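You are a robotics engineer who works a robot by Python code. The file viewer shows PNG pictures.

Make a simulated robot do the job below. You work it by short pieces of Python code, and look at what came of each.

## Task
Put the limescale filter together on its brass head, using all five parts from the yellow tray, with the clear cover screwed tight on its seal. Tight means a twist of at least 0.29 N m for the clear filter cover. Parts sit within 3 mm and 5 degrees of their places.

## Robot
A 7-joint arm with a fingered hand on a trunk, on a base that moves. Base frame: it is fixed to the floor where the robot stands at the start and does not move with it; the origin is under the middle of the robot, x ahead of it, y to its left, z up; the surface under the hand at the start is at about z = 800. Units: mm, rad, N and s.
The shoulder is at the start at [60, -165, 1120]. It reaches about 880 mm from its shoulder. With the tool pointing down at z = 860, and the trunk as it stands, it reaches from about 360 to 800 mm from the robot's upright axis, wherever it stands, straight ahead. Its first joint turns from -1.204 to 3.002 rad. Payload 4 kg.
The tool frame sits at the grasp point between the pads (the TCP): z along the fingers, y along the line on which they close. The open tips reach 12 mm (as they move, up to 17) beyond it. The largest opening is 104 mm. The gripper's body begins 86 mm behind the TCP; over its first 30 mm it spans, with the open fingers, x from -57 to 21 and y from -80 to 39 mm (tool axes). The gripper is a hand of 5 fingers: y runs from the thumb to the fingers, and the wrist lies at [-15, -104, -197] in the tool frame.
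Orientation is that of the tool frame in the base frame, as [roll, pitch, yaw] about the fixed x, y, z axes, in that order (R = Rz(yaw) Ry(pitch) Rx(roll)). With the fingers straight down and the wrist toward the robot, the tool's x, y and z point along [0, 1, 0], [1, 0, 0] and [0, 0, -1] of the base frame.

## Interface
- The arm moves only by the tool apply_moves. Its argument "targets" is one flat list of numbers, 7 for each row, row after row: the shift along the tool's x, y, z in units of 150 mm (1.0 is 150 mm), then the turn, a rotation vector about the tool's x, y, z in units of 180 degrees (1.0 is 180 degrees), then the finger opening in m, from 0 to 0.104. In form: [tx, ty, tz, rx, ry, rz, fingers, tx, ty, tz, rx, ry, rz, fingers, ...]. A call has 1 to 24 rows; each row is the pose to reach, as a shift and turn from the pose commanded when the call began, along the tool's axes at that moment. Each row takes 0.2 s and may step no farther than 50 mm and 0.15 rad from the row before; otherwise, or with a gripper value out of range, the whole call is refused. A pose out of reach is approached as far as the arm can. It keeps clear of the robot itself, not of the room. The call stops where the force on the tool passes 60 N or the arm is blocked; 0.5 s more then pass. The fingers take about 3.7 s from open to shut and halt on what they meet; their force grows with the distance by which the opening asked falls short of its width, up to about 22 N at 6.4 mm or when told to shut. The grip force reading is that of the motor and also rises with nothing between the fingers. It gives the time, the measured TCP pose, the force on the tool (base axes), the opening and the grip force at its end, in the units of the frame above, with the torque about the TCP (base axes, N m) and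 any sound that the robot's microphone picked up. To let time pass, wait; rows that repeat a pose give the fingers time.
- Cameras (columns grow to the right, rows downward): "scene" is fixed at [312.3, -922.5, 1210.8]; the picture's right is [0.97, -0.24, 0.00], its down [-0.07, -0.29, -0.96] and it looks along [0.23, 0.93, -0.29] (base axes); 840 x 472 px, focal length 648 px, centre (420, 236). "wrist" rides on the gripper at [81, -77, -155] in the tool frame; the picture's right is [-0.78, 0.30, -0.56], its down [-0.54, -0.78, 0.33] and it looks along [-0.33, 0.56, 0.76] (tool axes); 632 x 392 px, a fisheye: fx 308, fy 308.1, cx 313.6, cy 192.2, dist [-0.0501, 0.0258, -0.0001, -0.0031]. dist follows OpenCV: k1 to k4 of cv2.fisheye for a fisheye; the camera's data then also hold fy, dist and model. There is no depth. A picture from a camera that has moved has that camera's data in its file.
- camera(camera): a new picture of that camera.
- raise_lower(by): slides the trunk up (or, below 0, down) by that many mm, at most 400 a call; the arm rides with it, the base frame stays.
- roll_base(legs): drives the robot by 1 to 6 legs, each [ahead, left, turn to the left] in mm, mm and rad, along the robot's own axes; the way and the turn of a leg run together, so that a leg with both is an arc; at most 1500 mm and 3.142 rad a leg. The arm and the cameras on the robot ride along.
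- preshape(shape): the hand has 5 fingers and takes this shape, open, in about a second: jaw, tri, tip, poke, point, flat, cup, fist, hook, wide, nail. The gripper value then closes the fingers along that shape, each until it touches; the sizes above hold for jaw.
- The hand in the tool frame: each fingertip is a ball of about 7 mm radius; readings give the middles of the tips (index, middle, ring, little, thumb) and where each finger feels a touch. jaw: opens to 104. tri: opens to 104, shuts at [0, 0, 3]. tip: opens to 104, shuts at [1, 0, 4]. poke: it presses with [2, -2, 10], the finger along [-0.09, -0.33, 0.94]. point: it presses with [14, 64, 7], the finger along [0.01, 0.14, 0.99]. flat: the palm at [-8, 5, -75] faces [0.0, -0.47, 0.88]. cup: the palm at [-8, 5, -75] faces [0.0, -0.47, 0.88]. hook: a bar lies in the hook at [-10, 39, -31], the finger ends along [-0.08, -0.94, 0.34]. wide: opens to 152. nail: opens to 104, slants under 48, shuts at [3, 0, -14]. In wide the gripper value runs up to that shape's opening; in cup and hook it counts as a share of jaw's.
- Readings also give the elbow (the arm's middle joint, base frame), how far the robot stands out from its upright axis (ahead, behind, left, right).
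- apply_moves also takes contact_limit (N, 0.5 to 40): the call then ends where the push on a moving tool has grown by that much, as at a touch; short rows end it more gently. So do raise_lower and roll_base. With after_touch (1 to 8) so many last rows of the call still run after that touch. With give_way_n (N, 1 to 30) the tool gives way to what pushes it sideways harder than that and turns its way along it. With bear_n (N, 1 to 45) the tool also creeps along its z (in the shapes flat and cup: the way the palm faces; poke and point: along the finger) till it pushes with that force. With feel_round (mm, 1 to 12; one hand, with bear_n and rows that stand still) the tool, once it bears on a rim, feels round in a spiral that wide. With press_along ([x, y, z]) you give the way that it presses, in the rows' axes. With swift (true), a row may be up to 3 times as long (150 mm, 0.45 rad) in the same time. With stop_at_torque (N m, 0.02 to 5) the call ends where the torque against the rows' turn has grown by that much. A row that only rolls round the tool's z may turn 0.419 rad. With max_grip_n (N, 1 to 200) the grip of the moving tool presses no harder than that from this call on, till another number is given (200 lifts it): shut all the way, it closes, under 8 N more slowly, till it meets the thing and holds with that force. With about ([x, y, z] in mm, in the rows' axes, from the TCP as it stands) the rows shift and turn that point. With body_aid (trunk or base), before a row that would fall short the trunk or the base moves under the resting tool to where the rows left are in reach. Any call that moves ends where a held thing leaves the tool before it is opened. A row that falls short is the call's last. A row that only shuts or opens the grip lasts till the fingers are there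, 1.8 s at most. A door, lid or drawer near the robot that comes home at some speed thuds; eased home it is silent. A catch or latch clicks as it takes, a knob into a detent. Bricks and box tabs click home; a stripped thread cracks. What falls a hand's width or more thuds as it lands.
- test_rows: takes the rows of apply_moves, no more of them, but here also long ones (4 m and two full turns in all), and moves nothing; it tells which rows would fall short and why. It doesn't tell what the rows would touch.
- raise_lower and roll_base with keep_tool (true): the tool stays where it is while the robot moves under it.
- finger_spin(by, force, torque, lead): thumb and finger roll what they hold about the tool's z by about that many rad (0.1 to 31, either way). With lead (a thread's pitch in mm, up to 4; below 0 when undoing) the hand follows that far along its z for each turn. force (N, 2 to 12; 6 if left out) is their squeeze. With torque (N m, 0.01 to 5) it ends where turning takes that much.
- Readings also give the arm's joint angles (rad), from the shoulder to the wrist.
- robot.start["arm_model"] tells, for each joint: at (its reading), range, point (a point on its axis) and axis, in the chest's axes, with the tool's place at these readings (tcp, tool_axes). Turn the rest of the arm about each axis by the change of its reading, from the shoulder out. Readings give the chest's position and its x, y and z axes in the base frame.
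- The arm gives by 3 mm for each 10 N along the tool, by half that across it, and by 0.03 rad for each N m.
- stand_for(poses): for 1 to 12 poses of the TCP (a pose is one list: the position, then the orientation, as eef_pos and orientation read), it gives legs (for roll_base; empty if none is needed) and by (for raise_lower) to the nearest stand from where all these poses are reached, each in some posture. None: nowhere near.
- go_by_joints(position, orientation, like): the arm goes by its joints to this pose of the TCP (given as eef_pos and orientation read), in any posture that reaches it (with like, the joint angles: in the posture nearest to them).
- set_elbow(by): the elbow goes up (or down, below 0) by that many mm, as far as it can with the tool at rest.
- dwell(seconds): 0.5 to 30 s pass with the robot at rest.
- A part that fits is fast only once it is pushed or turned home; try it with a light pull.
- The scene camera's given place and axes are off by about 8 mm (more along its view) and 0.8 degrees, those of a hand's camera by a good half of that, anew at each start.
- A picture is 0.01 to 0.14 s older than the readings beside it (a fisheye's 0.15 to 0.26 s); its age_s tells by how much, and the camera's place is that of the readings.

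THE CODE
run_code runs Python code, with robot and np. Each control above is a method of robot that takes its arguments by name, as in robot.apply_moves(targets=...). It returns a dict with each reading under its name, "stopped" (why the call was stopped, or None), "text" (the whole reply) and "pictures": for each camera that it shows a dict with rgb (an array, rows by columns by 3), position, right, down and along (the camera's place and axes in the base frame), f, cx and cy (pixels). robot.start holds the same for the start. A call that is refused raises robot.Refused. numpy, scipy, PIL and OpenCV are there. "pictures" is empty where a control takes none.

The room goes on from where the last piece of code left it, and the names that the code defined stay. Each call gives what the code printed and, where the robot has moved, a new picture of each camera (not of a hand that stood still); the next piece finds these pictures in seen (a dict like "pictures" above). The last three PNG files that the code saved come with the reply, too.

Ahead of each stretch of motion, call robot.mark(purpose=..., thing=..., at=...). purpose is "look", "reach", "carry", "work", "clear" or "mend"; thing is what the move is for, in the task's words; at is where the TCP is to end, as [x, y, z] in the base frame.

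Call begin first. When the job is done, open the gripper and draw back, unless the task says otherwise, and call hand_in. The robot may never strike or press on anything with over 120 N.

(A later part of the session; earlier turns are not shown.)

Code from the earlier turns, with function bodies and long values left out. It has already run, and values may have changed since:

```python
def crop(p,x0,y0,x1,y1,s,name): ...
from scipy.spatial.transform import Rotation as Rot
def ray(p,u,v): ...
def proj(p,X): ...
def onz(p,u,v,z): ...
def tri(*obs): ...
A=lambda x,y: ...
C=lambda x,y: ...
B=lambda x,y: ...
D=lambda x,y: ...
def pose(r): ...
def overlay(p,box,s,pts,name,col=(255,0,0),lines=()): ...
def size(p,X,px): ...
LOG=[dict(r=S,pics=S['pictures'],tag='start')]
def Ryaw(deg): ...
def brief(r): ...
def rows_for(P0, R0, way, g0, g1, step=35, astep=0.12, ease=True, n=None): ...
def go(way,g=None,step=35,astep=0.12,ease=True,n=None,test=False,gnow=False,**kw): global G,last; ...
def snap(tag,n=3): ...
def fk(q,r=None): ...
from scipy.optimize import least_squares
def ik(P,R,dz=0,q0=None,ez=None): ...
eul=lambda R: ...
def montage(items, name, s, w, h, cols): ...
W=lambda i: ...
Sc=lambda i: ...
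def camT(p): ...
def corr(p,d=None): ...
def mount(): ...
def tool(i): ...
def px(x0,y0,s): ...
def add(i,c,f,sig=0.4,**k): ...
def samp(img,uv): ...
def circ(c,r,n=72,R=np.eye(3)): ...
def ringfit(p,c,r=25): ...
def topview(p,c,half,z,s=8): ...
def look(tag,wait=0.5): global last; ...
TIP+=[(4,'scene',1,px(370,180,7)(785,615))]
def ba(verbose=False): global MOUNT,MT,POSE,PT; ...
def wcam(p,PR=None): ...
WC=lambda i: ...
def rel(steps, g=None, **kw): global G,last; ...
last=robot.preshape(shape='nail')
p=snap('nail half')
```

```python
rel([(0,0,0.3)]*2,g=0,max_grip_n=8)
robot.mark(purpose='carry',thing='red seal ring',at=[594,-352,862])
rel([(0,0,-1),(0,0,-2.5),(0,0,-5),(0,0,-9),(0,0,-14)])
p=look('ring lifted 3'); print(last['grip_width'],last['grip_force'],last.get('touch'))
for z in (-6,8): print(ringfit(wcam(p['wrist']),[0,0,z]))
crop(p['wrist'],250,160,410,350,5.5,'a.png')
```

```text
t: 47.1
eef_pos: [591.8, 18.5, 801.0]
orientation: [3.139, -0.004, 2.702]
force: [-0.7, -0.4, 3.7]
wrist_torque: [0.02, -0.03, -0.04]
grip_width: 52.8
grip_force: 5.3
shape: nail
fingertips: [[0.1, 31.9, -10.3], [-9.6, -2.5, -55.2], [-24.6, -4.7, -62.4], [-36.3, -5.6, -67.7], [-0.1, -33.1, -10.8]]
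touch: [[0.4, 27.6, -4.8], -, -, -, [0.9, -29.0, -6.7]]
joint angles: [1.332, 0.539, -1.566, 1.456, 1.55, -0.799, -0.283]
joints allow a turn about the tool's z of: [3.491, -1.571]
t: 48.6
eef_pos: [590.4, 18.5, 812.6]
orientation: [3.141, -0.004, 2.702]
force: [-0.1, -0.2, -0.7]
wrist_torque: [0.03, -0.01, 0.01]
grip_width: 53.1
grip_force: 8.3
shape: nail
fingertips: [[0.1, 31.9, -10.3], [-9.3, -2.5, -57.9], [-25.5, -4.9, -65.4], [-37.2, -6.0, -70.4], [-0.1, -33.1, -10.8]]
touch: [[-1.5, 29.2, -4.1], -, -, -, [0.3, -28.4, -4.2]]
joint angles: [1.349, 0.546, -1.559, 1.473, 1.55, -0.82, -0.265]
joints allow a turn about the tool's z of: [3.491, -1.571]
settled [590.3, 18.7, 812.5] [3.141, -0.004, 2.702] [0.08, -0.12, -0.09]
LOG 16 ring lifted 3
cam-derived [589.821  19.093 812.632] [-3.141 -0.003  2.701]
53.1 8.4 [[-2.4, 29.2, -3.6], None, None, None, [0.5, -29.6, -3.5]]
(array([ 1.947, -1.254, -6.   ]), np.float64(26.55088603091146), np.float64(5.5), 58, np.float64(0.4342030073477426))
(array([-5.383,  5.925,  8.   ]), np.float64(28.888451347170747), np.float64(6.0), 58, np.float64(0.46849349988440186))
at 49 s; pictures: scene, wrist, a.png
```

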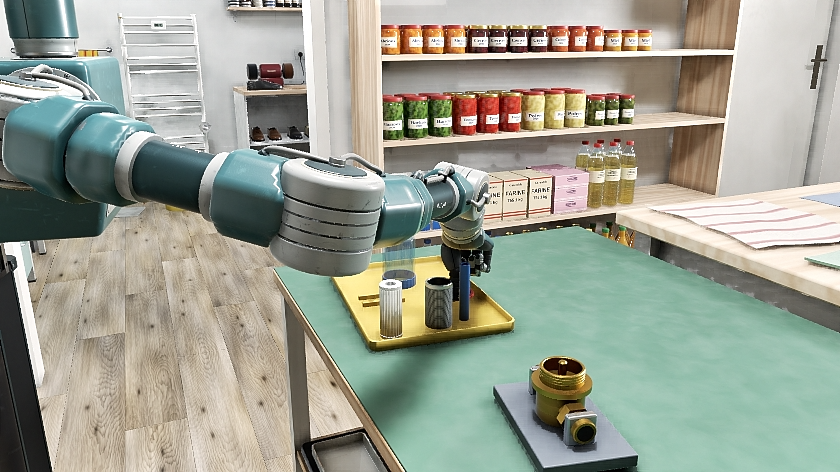

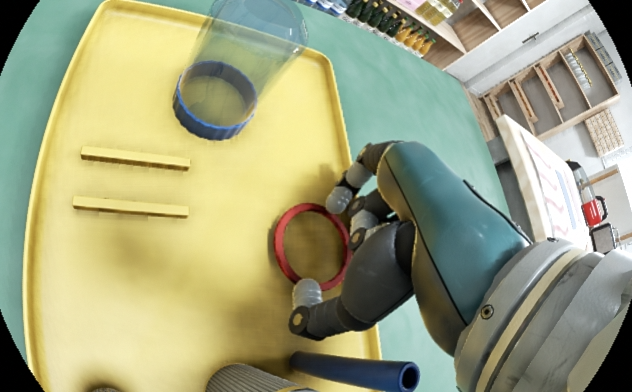

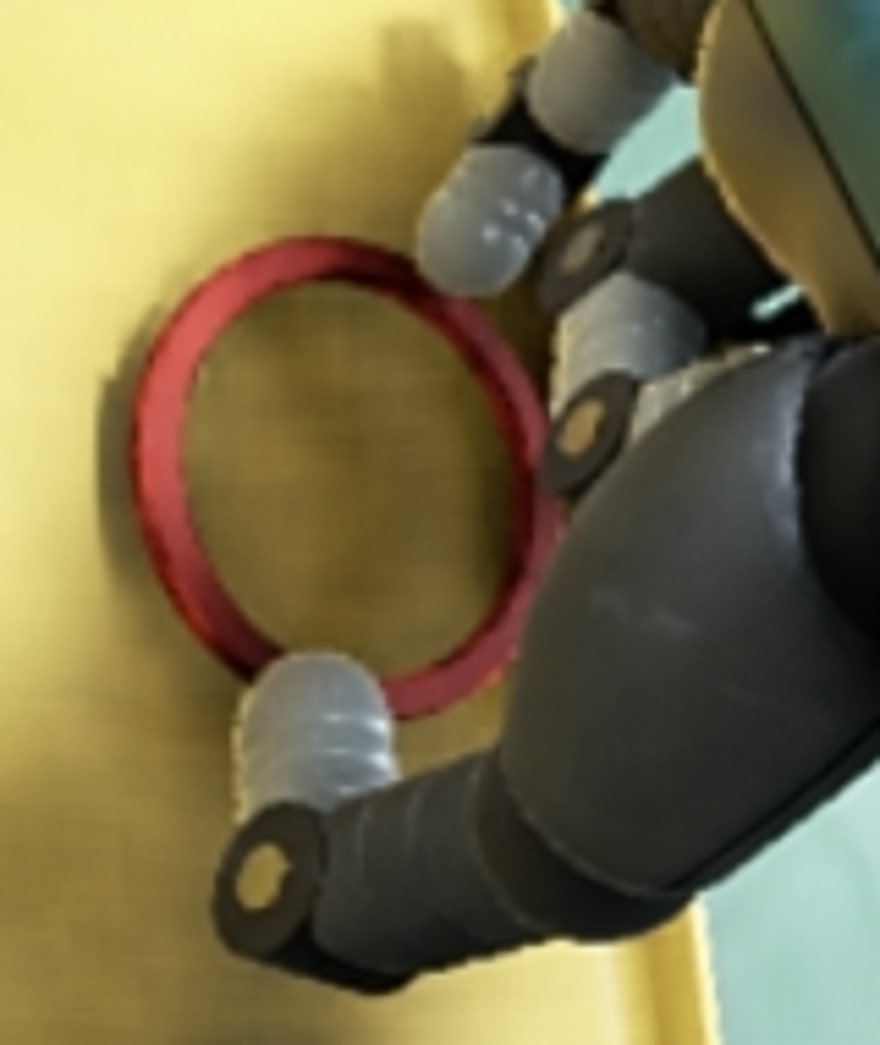

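```python
way=[([590,20,890],Ryaw(64)),([591,0,922],Ryaw(60)),([593,-170,935],Ryaw(30)),([594,-330,918],Ryaw(2)),([594,-352,900],Ryaw(0))]
r=go(way,test=True,step=28)
if 'every row' in r['text']:
    go(way,step=28)
    p=look('ring over head')
    print(ringfit(wcam(p['wrist']),[0,0,-5]))
    crop(p['wrist'],220,160,400,350,5.5,'a.png'); crop(p['scene'],490,290,640,440,7,'b.png')
```

```text
every row is in reach
fingertips at the last pose, as now bent (base frame): [[627.0, -352.0, 910.0], [593.0, -361.0, 957.0], [590.0, -377.0, 964.0], [590.0, -390.0, 969.0], [562.0, -352.0, 910.0]]
t: 53.8
eef_pos: [596.3, -349.8, 898.3]
orientation: [3.134, -0.004, 1.571]
force: [-0.1, 0.9, 0.1]
wrist_torque: [-0.01, 0.01, 0.01]
grip_width: 53.1
grip_force: 8.6
shape: nail
fingertips: [[0.7, 32.8, -10.1], [-9.0, -2.7, -58.1], [-25.7, -4.5, -66.1], [-37.2, -4.6, -70.5], [1.4, -33.6, -11.2]]
touch: [[-2.0, 29.0, -4.0], -, -, -, [0.2, -28.9, -3.3]]
joint angles: [1.511, 1.236, -1.559, 1.67, 1.223, -0.946, 0.546]
joints allow a turn about the tool's z of: [2.967, -2.094]
settled [596.0, -349.8, 898.3] [3.134, -0.004, 1.571] [-0.1, 0.19, 0.06]
LOG 17 ring over head
cam-derived [ 595.929 -351.647  899.136] [ 3.137 -0.002  1.571]
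(array([ 1.89 , -0.391, -5.   ]), np.float64(26.494787052617177), np.float64(5.5), 64, np.float64(0.40017456984317484))
at 54 s; pictures: scene, wrist, a.png, b.png
```

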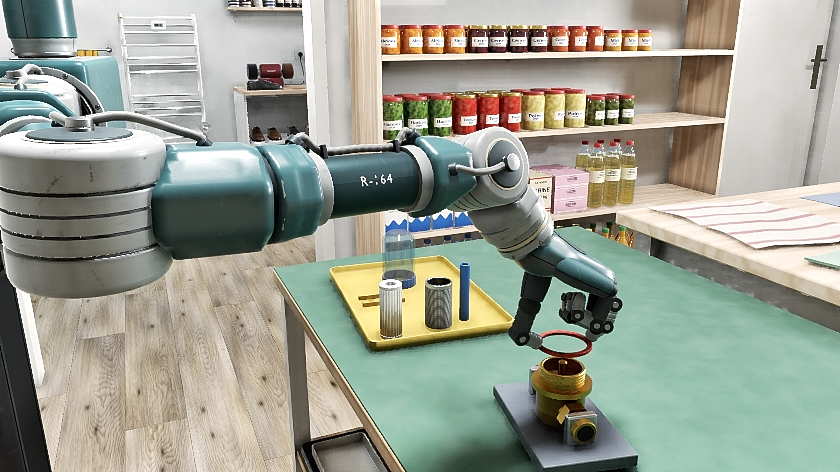

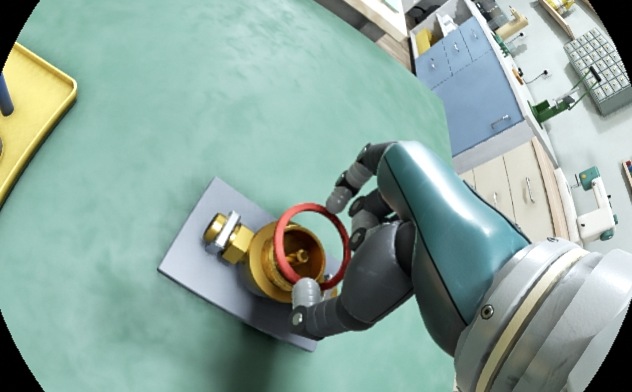

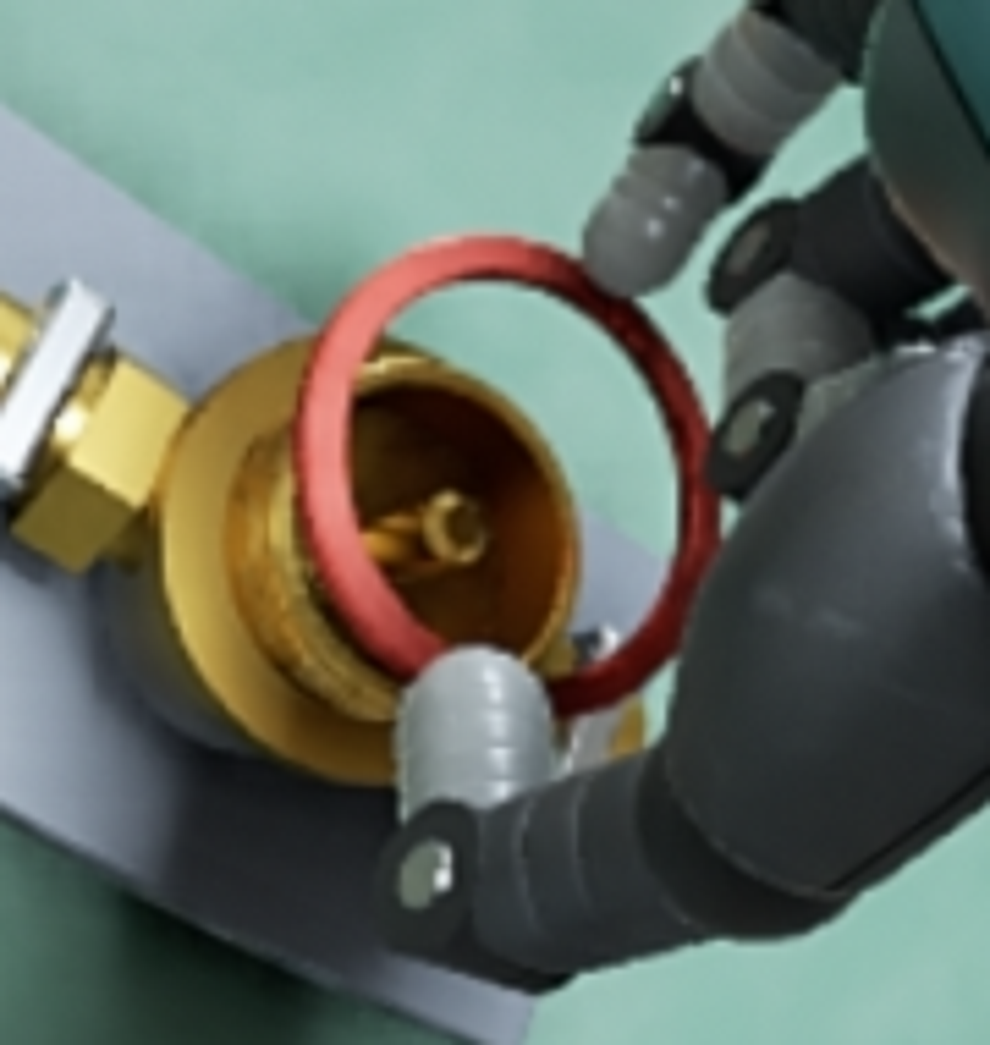

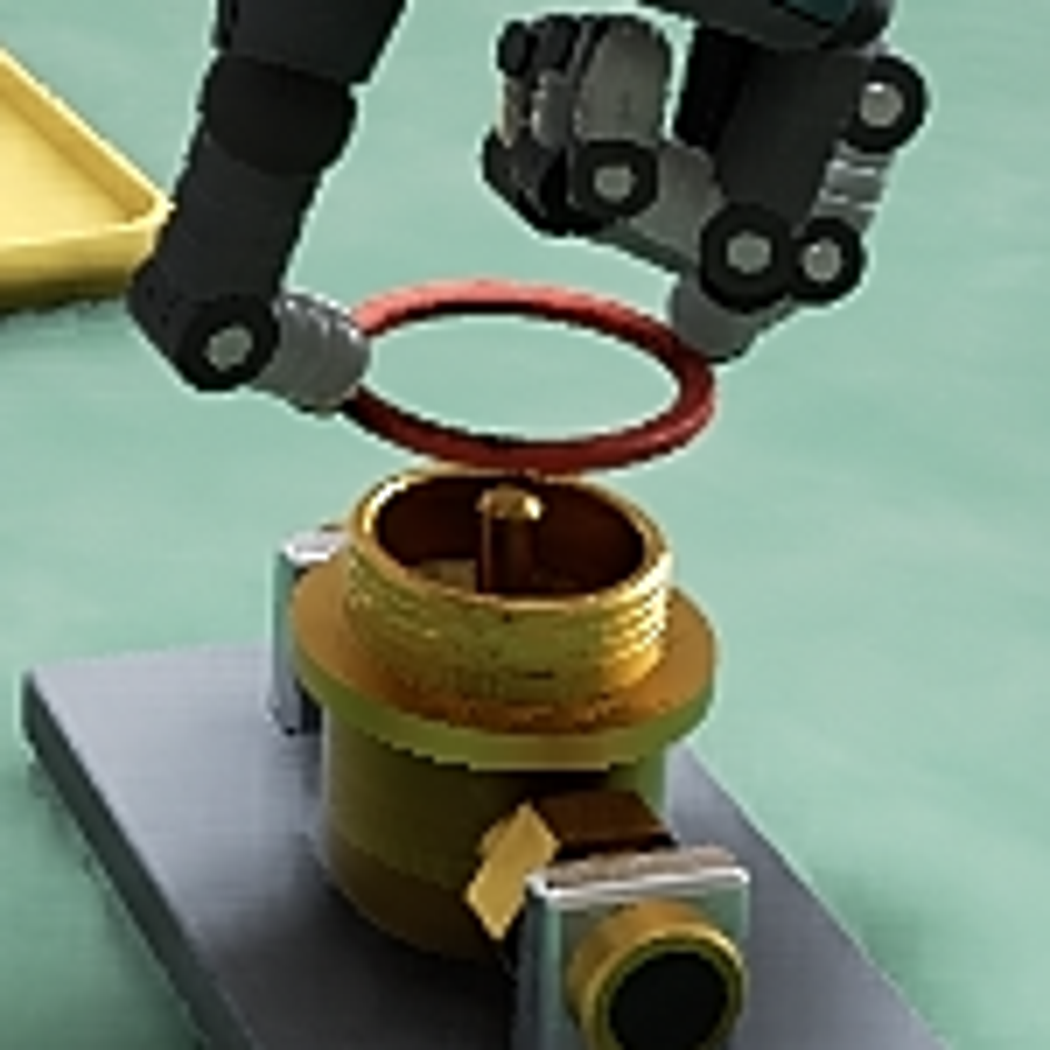

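```python
add(17,'wrist',px(220,160,5.5),pin=(457,526))
TIP+=[(17,'scene',4,px(490,290,7)(319,357)),(17,'wrist',0,px(220,160,5.5)(634,247)),(17,'wrist',4,px(220,160,5.5)(476,721))]
montage([(W(17),145,255),(W(17),200,165),(W(17),295,330)],'c.png',12,30,30,3)
ba()
SC=lambda i:corr(Sc(i))
def ringpts(p,c,Rr,r=26.8):
    out=[]; rr=np.linspace(r-7,r+7,57)
    for a in np.linspace(0,2*np.pi,90,endpoint=False):
        u=Rr@np.array([np.cos(a),np.sin(a),0]); t=Rr@np.array([-np.sin(a),np.cos(a),0])
        X=c+r*u; uv0=proj(p,X)[0]; tt=proj(p,X+t)[0]-uv0; n=np.array([-tt[1],tt[0]])/np.linalg.norm(tt)
        sc_=p['f']/np.linalg.norm(X-p['position']); s=np.linspace(-6,6,61)*sc_
        col=samp(p['rgb'],uv0+s[:,None]*n)+6
        m=(col[:,0]>1.35*col[:,1])&(col[:,2]>0.72*col[:,1])&(col[:,0]>45)
        w=m.sum()*.2
        if 3.3<w<6.5 and not m[0] and not m[-1] and np.ptp(s[m])/sc_<w+.5: out.append(uv0+s[m].mean()*n)
    return np.array(out)
def cdist(p,pts,c,r,Rr=np.eye(3)):
    uv=proj(p,circ(c,r,360,Rr)); a=uv[:-1];b=uv[1:]
    j=np.argmin(((pts[:,None]-(a+b)[None]/2)**2).sum(-1),1); t=b[j]-a[j]; t/=np.linalg.norm(t,axis=1)[:,None]
    d=pts-a[j]; return d[:,0]*t[:,1]-d[:,1]*t[:,0]
RV=lambda a,b:Rot.from_rotvec([a,b,0]).as_matrix()
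def ring3d(cams,c):
    x=np.r_[c,0,0,26.8]
    for it in range(4):
        pts=[ringpts(p,x[:3],RV(*x[3:5]),x[5]) for p in cams]
        s=least_squares(lambda x:np.concatenate([cdist(p,q,x[:3],x[5],RV(*x[3:5])) for p,q in zip(cams,pts) if len(q)]),x,loss='soft_l1',f_scale=.4,x_scale=[1,1,1,.03,.03,1]);x=s.x
    print('ring',x,[len(q) for q in pts],s.fun.std()); return x
rg=ring3d([WC(17),SC(17)],POSE[17][0]+[0,1,5])
h=PT['rim']
L=[circ(rg[:3],rg[5],72,RV(*rg[3:5])),circ(h,23.5),circ(h,20.5),circ(h-[0,0,16],32.5),circ(PT['pin'],4.5)]
overlay(WC(17),(235,190,365,315),8,[],'a.png',(0,255,255),L)
overlay(SC(17),(520,320,610,410),11,[],'b.png',(0,255,255),L)
```

```text
{'scene': array([-14.019,  -1.242,   2.746,   0.004,  -0.002,   0.005]), 'wrist': array([  0.759,  -1.578, -12.436,   0.003,  -0.004,   0.   ])} [1.224 1.327 1.889 0.002 0.002 0.002 0.524 0.612 0.772 0.002 0.002 0.002] [  81.119  -77.299 -154.574] [  85.529  -82.76  -164.989]
cart [462.9 -84.6 884.9] [0.6 0.9 0.9]
mesh [535.7 -72.6 875.8] [0.6 0.7 0.8]
p1 [ 548.6 -271.3  815.4] [0.7 0.9 1. ]
p2 [ 541.6 -428.4  816.1] [0.8 0.8 1.1]
p3 [ 639.5 -433.3  816.1] [1.  0.9 1.2]
pin [ 594.3 -352.4  883.6] [0.6 0.6 0.8]
r1a [506.2  63.9 808. ] [0.6 0.5 1.5]
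r1b [437.3  59.  811.4] [0.7 0.6 1.3]
r2a [508.3  33.8 808.2] [0.6 0.5 1.3]
r2b [439.7  28.8 810.7] [0.8 1.  2. ]
rim [ 594.3 -352.4  877.5] [0.8 0.8 0.9]
ring [594.2  19.8 806.7] [0.5 0.4 0.8]
tube [580.4 -55.9 893.2] [0.5 0.4 0.6]
rms 0.5183987146870727 last pose [ 596.002 -350.586  898.572] [ 0.002 -0.786  0.272  0.001  0.    -0.001]
(0, 'wrist', 0) [0.7 1.8]
ring [ 595.663 -349.112  903.073    0.002   -0.008   26.621] [76, 33] 0.2952612299299049
at 54 s; pictures: c.png, a.png, b.png
```

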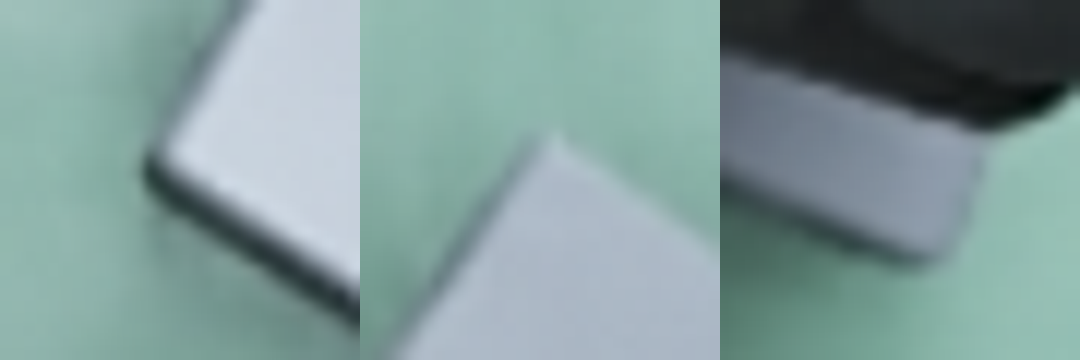

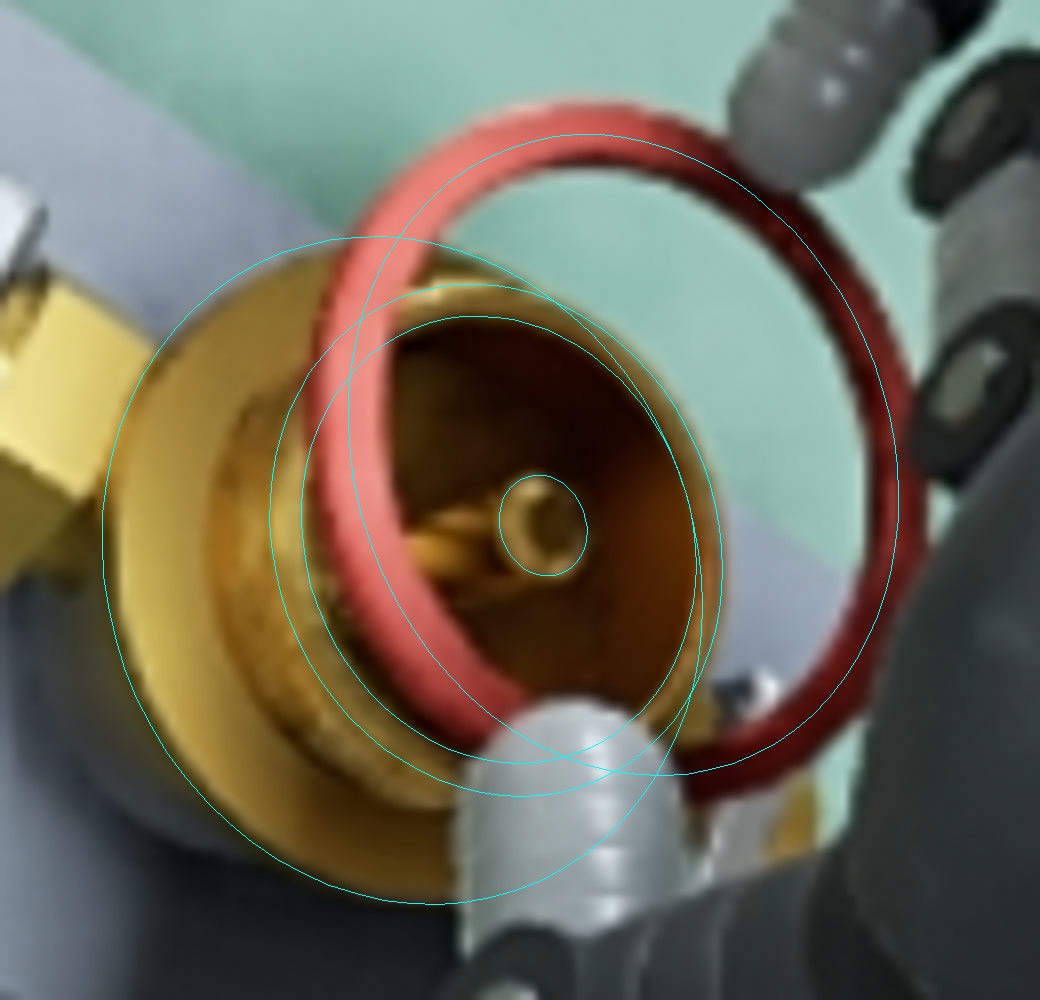

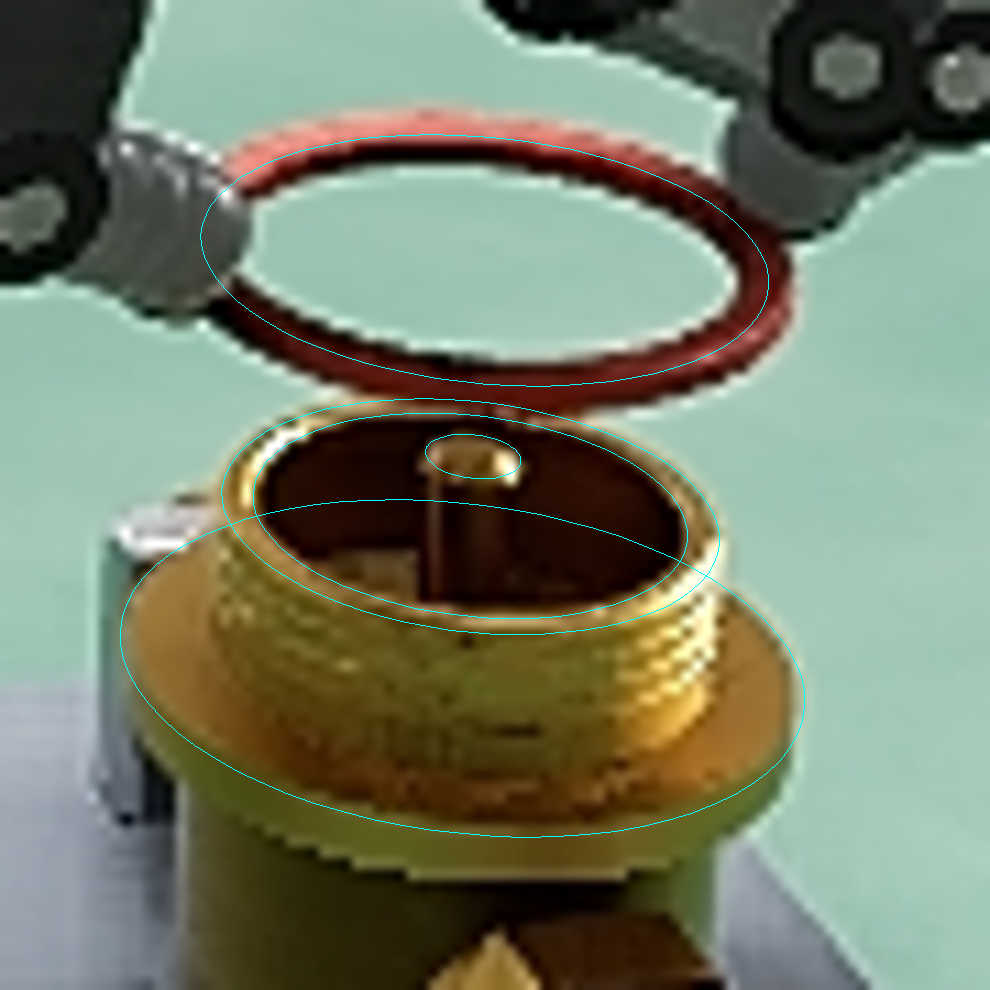

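```python
def edgepts(p,c,r,a0,a1,Rr=np.eye(3),w=2.5,n=40,thr=12):
    out=[]
    for a in np.radians(np.linspace(a0,a1,n)):
        u=Rr@np.array([np.cos(a),np.sin(a),0]); t=Rr@np.array([-np.sin(a),np.cos(a),0])
        X=np.array(c)+r*u; uv0=proj(p,X)[0]; tt=proj(p,X+t)[0]-uv0; nn=np.array([-tt[1],tt[0]])/np.linalg.norm(tt)
        s=np.arange(-w,w+.01,.1)
        g=np.linalg.norm(samp(p['rgb'],uv0+(s+.6)[:,None]*nn)-samp(p['rgb'],uv0+(s-.6)[:,None]*nn),axis=1)
        j=g.argmax()
        if 2<j<len(s)-3 and g[j]>thr:
            m=(np.abs(s-s[j])<1.0); ww=np.clip(g-.6*g[j],0,None)*m; out.append(uv0+nn*(ww@s)/ww.sum())
    return np.array(out)
def relb(steps,**kw):
    P,R=pose(last); return rel([list(R.T@np.array(s[:3],float))+list(R.T@np.array(s[3:] if len(s)>3 else [0,0,0],float)) for s in steps],**kw)
def best(i):
    P,R=pose(LOG[i]['r']); P2,R2=tool(i); return (P+P2)/2,Rot.from_matrix([R,R2]).mean().as_matrix()
HEAD=np.array([594.6,-352.4,878.])
relb([(-.5,-1.5,-5),(-1,-3,-12),(-1.1,-3.3,-17),(-1.1,-3.3,-19.5)])
p=look('ring at neck'); i=len(LOG)-1
PR=best(i); wc=wcam(W(i),PR)
rg=ring3d([wc,SC(i)],PR[0]+[0,1,5])
h=HEAD
L=[circ(rg[:3],rg[5],72,RV(*rg[3:5])),circ(h,20),circ(h-[0,0,16],31.5),circ(h+[0,0,5],4.5)]
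overlay(wc,(235,190,365,315),8,[],'a.png',(0,255,255),L)
overlay(SC(i),(520,330,610,410),11,[],'b.png',(0,255,255),L)
```

```text
t: 55.6
eef_pos: [594.6, -355.2, 878.2]
orientation: [3.134, -0.004, 1.571]
force: [-0.7, 0.5, -0.4]
wrist_torque: [0.05, 0.0, 0.01]
grip_width: 53.1
grip_force: 8.1
shape: nail
fingertips: [[0.7, 32.8, -10.1], [-9.0, -2.7, -58.1], [-25.7, -4.5, -66.1], [-37.2, -4.6, -70.5], [1.4, -33.6, -11.2]]
touch: [[-1.3, 28.7, -4.3], -, -, -, [0.6, -28.7, -2.5]]
joint angles: [1.471, 1.241, -1.569, 1.663, 1.204, -0.899, 0.55]
joints allow a turn about the tool's z of: [2.967, -2.094]
settled [594.7, -355.1, 878.1] [3.134, -0.004, 1.571] [-0.5, 0.22, -0.15]
LOG 18 ring at neck
cam-derived [ 596.531 -356.724  879.853] [ 3.135 -0.003  1.572]
ring [ 595.07  -354.106  884.039   -0.013   -0.009   26.43 ] [71, 44] 0.4018127956929521
at 56 s; pictures: scene, wrist, a.png, b.png
```

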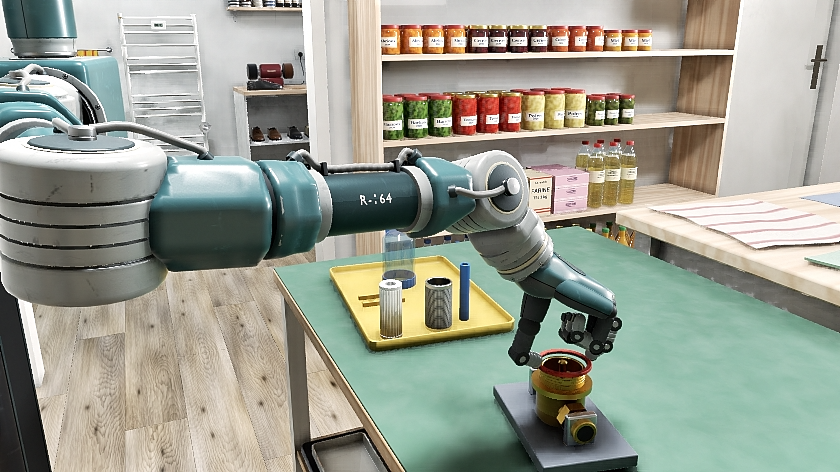

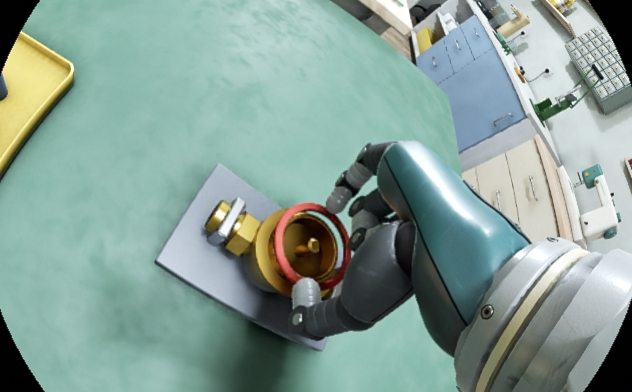

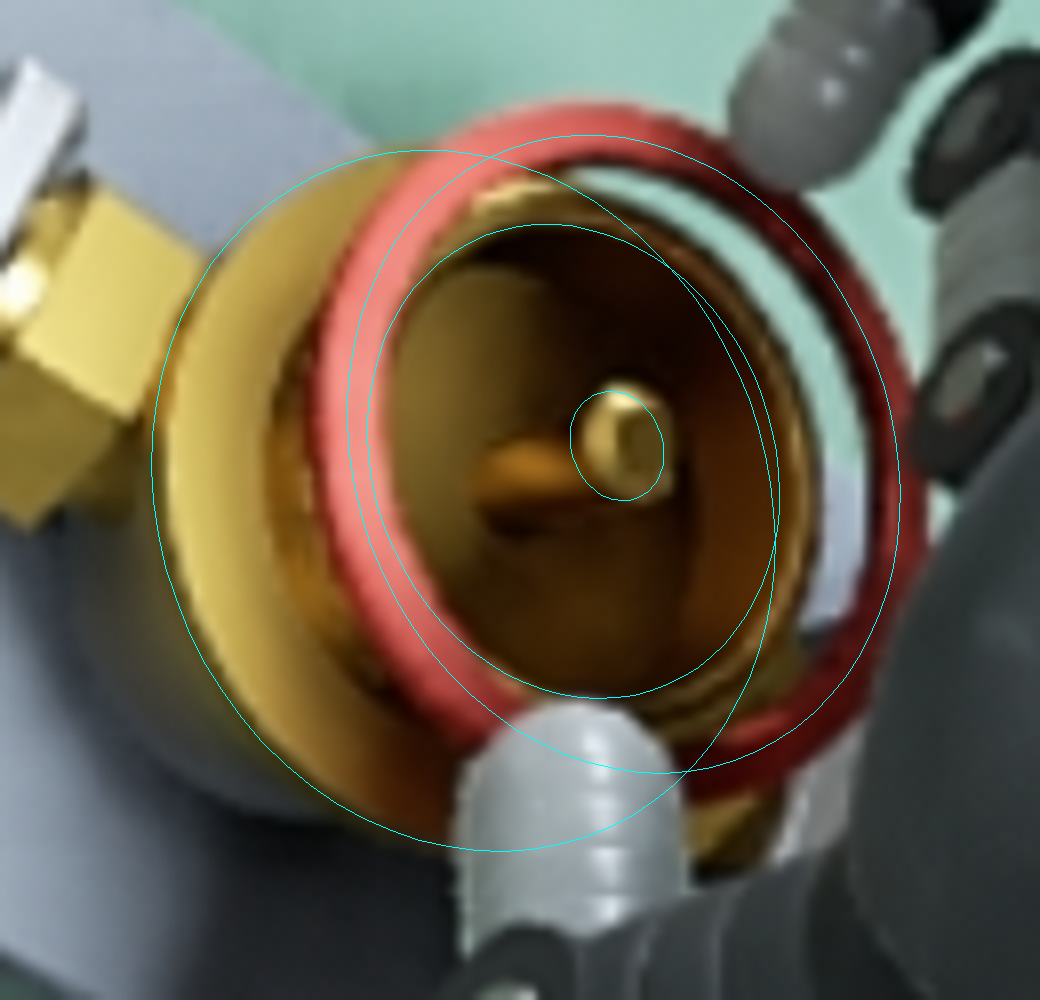

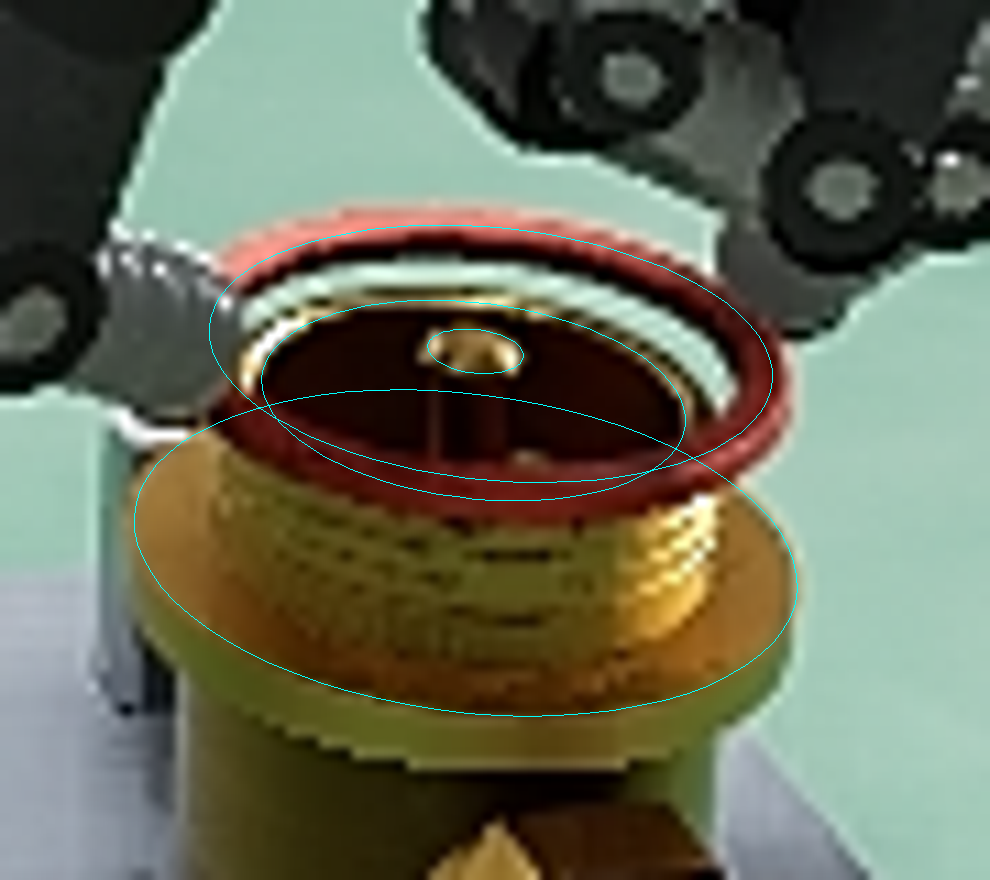

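```python
# head model: inner rim edge (r1,z1), flange edge (r2,z2), common axis
HM=np.array([594.5,-352.4,878.,20.,862.,31.3])
def shift(p,d): return dict(p,position=p['position']+d)
views=[(SC(1),[(0,360)],[(140,350)],None),(SC(4),[(0,360)],[(140,350)],None),(WC(0),[(-100,70)],[(110,230)],0),
       (wcam(W(17),best(17)),[(-100,55)],[(60,80),(110,180)],1),(wcam(W(18),best(18)),[(-100,60)],[(55,80),(110,170)],2)]
x=np.r_[HM,np.zeros(9)]
for it in range(3):
    E=[]
    for p,ra,rb,k in views:
        q=p if k is None else shift(p,x[6+3*k:9+3*k])
        E.append((np.vstack([edgepts(q,x[:3],x[3],*a,w=2) for a in ra]),np.vstack([edgepts(q,[x[0],x[1],x[4]],x[5],*a,w=2.2,n=25) for a in rb])))
    def res(x):
        e=[x[6:]/.8]
        for (p,ra,rb,k),(ea,eb) in zip(views,E):
            q=p if k is None else shift(p,x[6+3*k:9+3*k])
            e+=[cdist(q,ea,x[:3],x[3])/.8,cdist(q,eb,[x[0],x[1],x[4]],x[5])/.8]
        return np.concatenate(e)
    s=least_squares(res,x,loss='soft_l1',f_scale=.7);x=s.x
    print(x,s.fun.std(),[(len(a),len(b)) for a,b in E])
HM=x[:6].copy()
for i,k in((17,1),(18,2)):
    wc=shift(wcam(W(i),best(i)),x[6+3*k:9+3*k])
    rg=ring3d([wc,SC(i)],best(i)[0]+[0,1,5]); print('ring-head',rg[:3]-HM[:3],'ring in tool',best(i)[1].T@(rg[:3]-best(i)[0]-x[6+3*k:9+3*k]))
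L=[circ(rg[:3],rg[5],72,RV(*rg[3:5])),circ(HM[:3],HM[3]),circ([HM[0],HM[1],HM[4]],HM[5]),circ(HM[:3]+[0,0,5],4.5)]
overlay(wc,(235,190,365,315),8,[],'a.png',(0,255,255),L)
overlay(SC(i),(520,330,610,410),11,[],'b.png',(0,255,255),L)
```

```text
[ 593.977 -353.054  878.046   20.302  862.545   31.852    0.283    0.132    0.023   -0.086   -0.454   -0.712   -1.334    0.596    0.395] 0.383914688929165 [(39, 22), (39, 22), (40, 25), (36, 50), (29, 50)]
[ 593.996 -353.053  878.061   20.324  862.543   31.824    0.356    0.1      0.042   -0.089   -0.438   -0.579   -1.165    0.517    0.115] 0.3919811893573662 [(38, 20), (38, 21), (40, 25), (30, 50), (35, 50)]
[ 593.989 -353.063  878.071   20.329  862.548   31.833    0.348    0.09     0.048   -0.09    -0.446   -0.605   -1.153    0.502    0.05 ] 0.4233442327253325 [(38, 20), (38, 21), (40, 25), (31, 50), (36, 50)]
ring [ 595.194 -349.58   903.229    0.004   -0.01    26.547] [77, 35] 0.2758335850779811
ring-head [ 1.205  3.483 25.158] ring in tool [ 1.804 -0.619 -5.115]
ring [ 594.316 -353.78   883.747   -0.016   -0.005   26.506] [72, 46] 0.397733494347257
ring-head [ 0.327 -0.716  5.676] ring in tool [ 1.647 -0.113 -4.716]
at 56 s; pictures: a.png, b.png
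```

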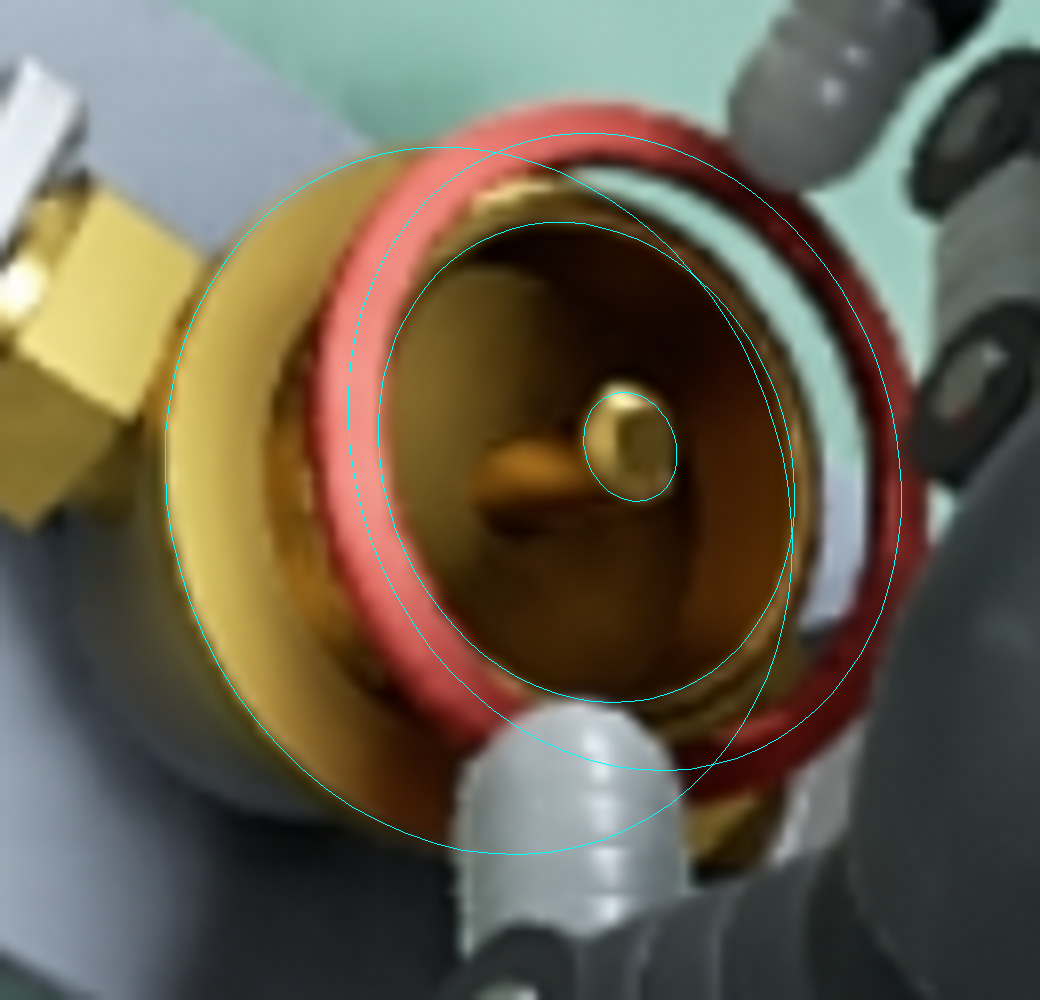

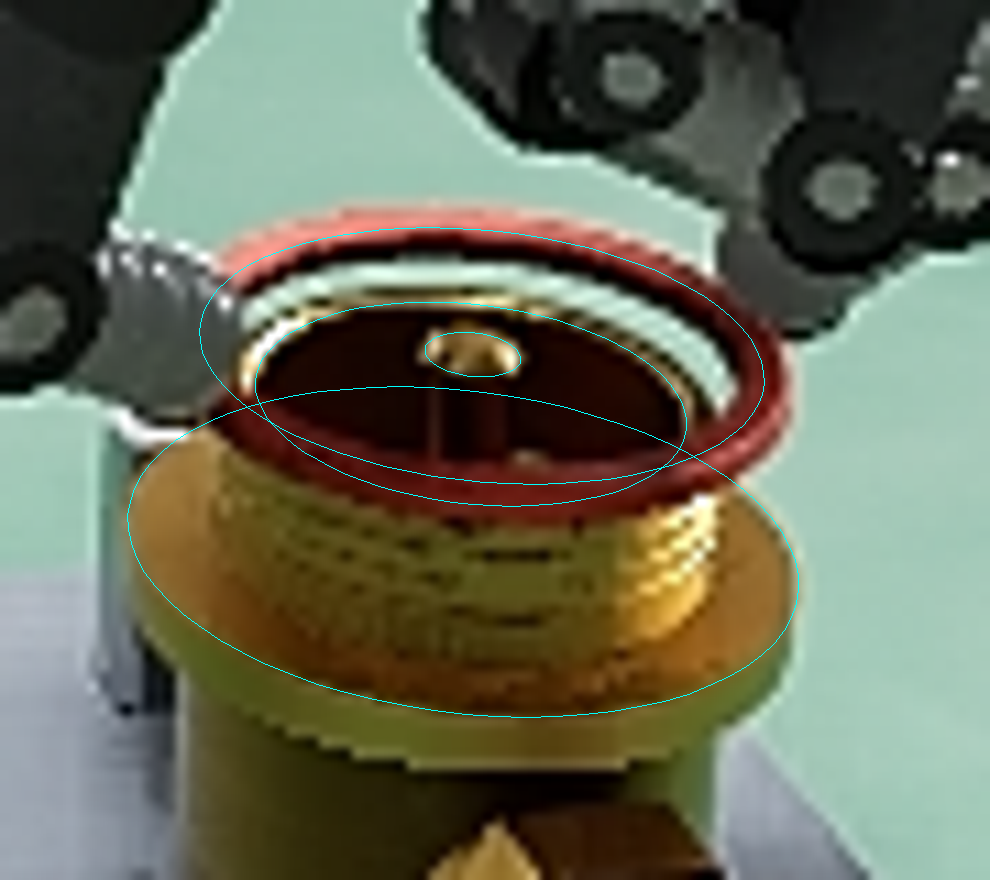

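```python
def headfit(i,ra=[(-100,60)],rb=[(55,80),(110,170)],sig=1.0):
    PR=best(i); p=wcam(W(i),PR); d=np.zeros(3); cb=[HM[0],HM[1],HM[4]]
    for it in range(4):
        q=shift(p,d); w=3.5 if it<2 else 2
        ea=[e for e in (edgepts(q,HM[:3],HM[3],*a,w=w) for a in ra) if len(e)]; eb=[e for e in (edgepts(q,cb,HM[5],*a,w=w,n=25) for a in rb) if len(e)]
        s=least_squares(lambda d:np.concatenate([d/sig*2]+[cdist(shift(p,d),e,HM[:3],HM[3])/.8 for e in ea]+[cdist(shift(p,d),e,cb,HM[5])/.8 for e in eb]),d,loss='soft_l1',f_scale=.7); d=s.x
    print('tool shift',d,'res',s.fun.std(),'TCP',PR[0]+d)
    return shift(p,d),(PR[0]+d,PR[1])
def headlines(): return [circ(HM[:3],HM[3]),circ([HM[0],HM[1],HM[4]],HM[5])]
relb([(-.3,.7,-1.2)]+[(-.4,.9,-z) for z in np.arange(2.2,10.5,1.0)],contact_limit=2.0)
p=look('ring on neck'); i=len(LOG)-1
wc,PR=headfit(i)
rg=ring3d([wc,SC(i)],PR[0]+[0,1,5]); print(rg[:3]-HM[:3])
overlay(wc,(235,190,365,315),7,[],'a.png',(0,255,255),headlines())
crop(Sc(i),500,320,630,420,8,'b.png')
```

```text
t: 58.3
eef_pos: [594.6, -354.9, 874.6]
orientation: [3.136, -0.002, 1.573]
force: [1.1, 0.7, -0.9]
wrist_torque: [-0.02, 0.02, -0.02]
grip_width: 53.1
grip_force: 8.4
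shape: nail
fingertips: [[0.7, 32.8, -10.1], [-9.0, -2.7, -58.1], [-25.7, -4.5, -66.1], [-37.2, -4.6, -70.5], [0.1, -32.0, -11.3]]
touch: [[-2.1, 29.9, -3.8], -, -, -, [-1.4, -29.9, -2.6]]
joint angles: [1.461, 1.243, -1.569, 1.669, 1.196, -0.892, 0.559]
joints allow a turn about the tool's z of: [2.967, -2.094]
stopped in row 9: the force on the tool changed by as much as was asked; the commanded pose now lies on the row's line, as far along as the tool got
settled [594.5, -354.9, 874.8] [3.134, -0.004, 1.572] [1.34, 1.61, -0.47]
LOG 19 ring on neck
cam-derived [ 592.941 -355.19   873.585] [ 3.136 -0.004  1.572]
tool shift [-0.379  0.48  -0.23 ] res 0.7021065740958268 TCP [ 593.342 -354.565  873.963]
ring [ 592.555 -352.405  879.77    -0.167   -0.005   26.711] [58, 23] 0.5153336758666284
[-1.434  0.659  1.699]
at 59 s; pictures: scene, wrist, a.png, b.png
```

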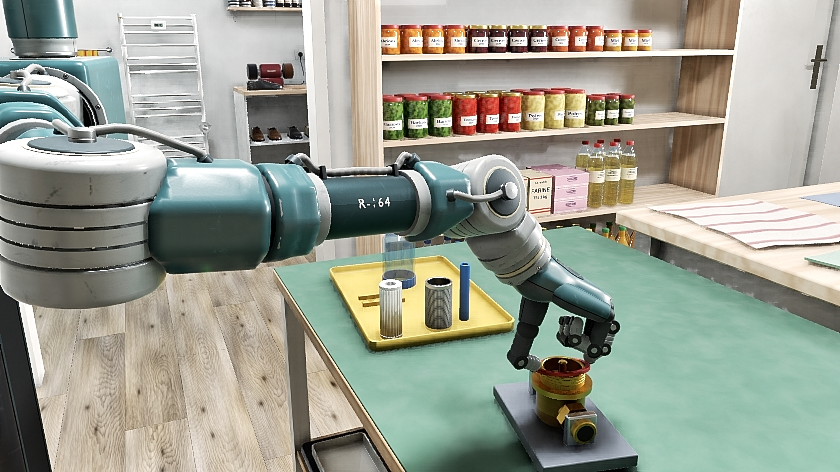

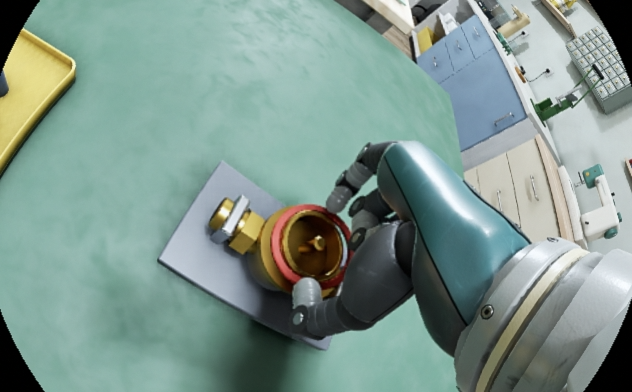

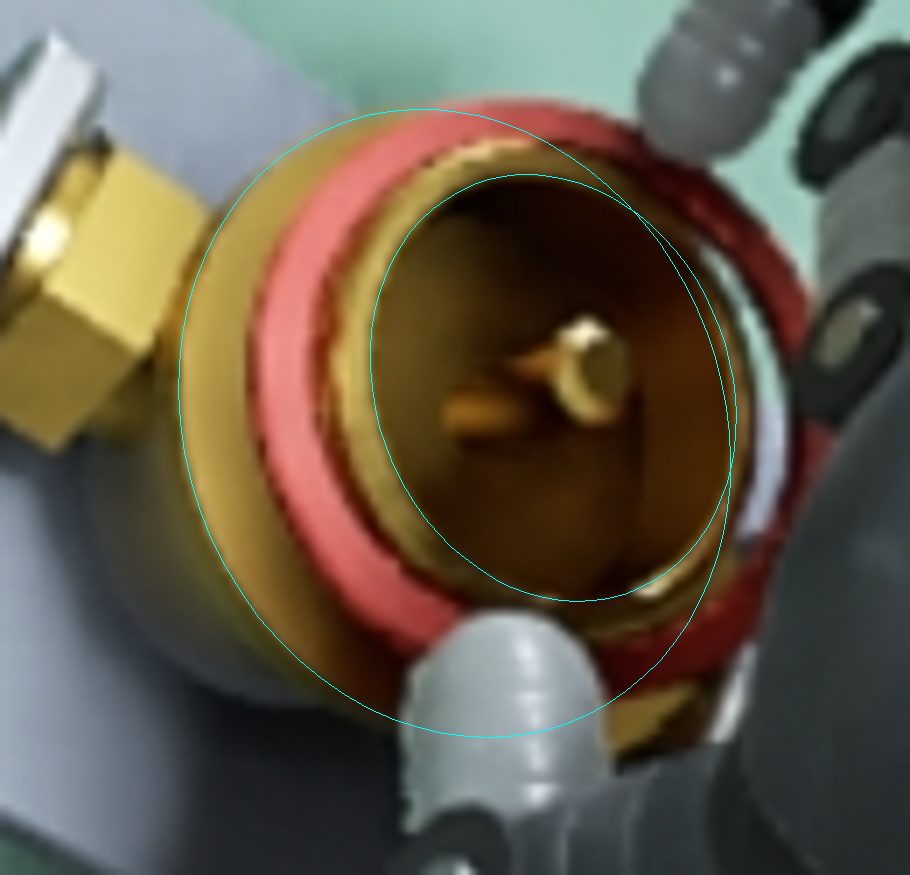

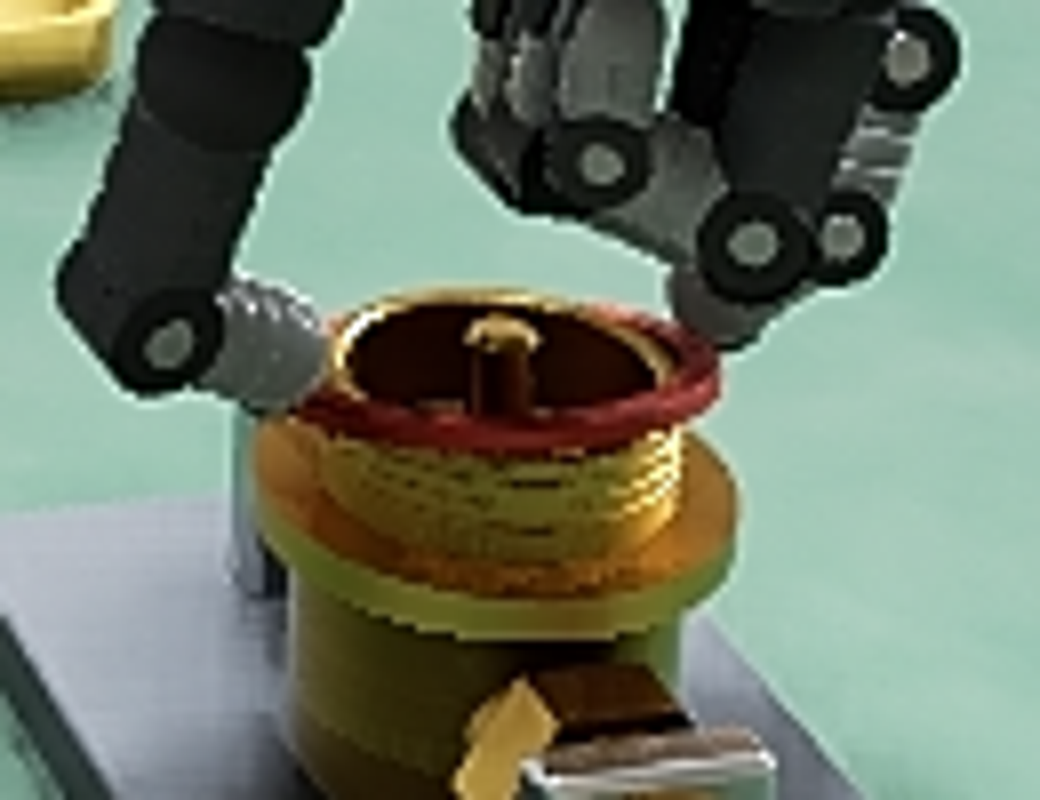

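```python
def ring3d(cams,c,t0=(0,0),r0=26.6):
    x=np.r_[c,t0,r0]
    for it in range(5):
        pts=[ringpts(p,x[:3],RV(*x[3:5]),x[5]) for p in cams]
        s=least_squares(lambda x:np.concatenate([[(x[5]-r0)*10]]+[cdist(p,q,x[:3],x[5],RV(*x[3:5])) for p,q in zip(cams,pts) if len(q)]),x,loss='soft_l1',f_scale=.4,x_scale=[1,1,1,.03,.03,1]);x=s.x
    print('ring',x,[len(q) for q in pts],s.fun.std()); return x
f=px(500,320,8); ps=np.array([f(*a) for a in[(310,410),(380,421),(450,431),(530,433),(610,423),(680,398),(703,368),(670,330),(620,314)]])
f=px(235,190,7); pw=np.array([f(*a) for a in[(285,360),(297,280),(340,205),(410,147),(500,117),(590,132),(680,180),(765,270),(815,470),(790,560),(720,632),(640,662),(410,610),(335,535),(297,450)]])
s=least_squares(lambda x:np.concatenate([cdist(p,q,x[:3],26.6,RV(*x[3:5])) for p,q in((SC(i),ps),(wc,pw))]),np.r_[rg[:3],-.25,0]); x=s.x;print(x,x[:3]-HM[:3],s.fun.round(1))
L=headlines()+[circ(x[:3],26.6,72,RV(*x[3:5]))]
overlay(wc,(235,190,365,315),7,[],'a.png',(0,255,255),L)
overlay(SC(i),(520,330,610,410),11,[],'b.png',(0,255,255),L)
for j in (17,18,19): print(fk(LOG[j]['r']['joint angles'],LOG[17]['r'])[0],LOG[j]['r']['chest position'])
```

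```text
[ 593.155 -352.869  878.835   -0.192   -0.029] [-0.834  0.194  0.765] [-1.3  0.3  0.2 -0.  -0.1 -0.1 -0.  -0.3 -0.2  0.1 -0.2 -0.  -0.2 -0.8  0.1  0.7  0.7 -0.2 -1.  -0.4  0.6  0.5 -0.1  0.1]
[ 596.441 -348.738  901.43 ] [2.5, -5.1, 1120.5]
[ 594.758 -353.995  880.75 ] [2.5, -5.1, 1120.5]
[ 593.414 -352.118  877.673] [3.0, -4.8, 1120.5]
at 59 s; pictures: a.png, b.png
```

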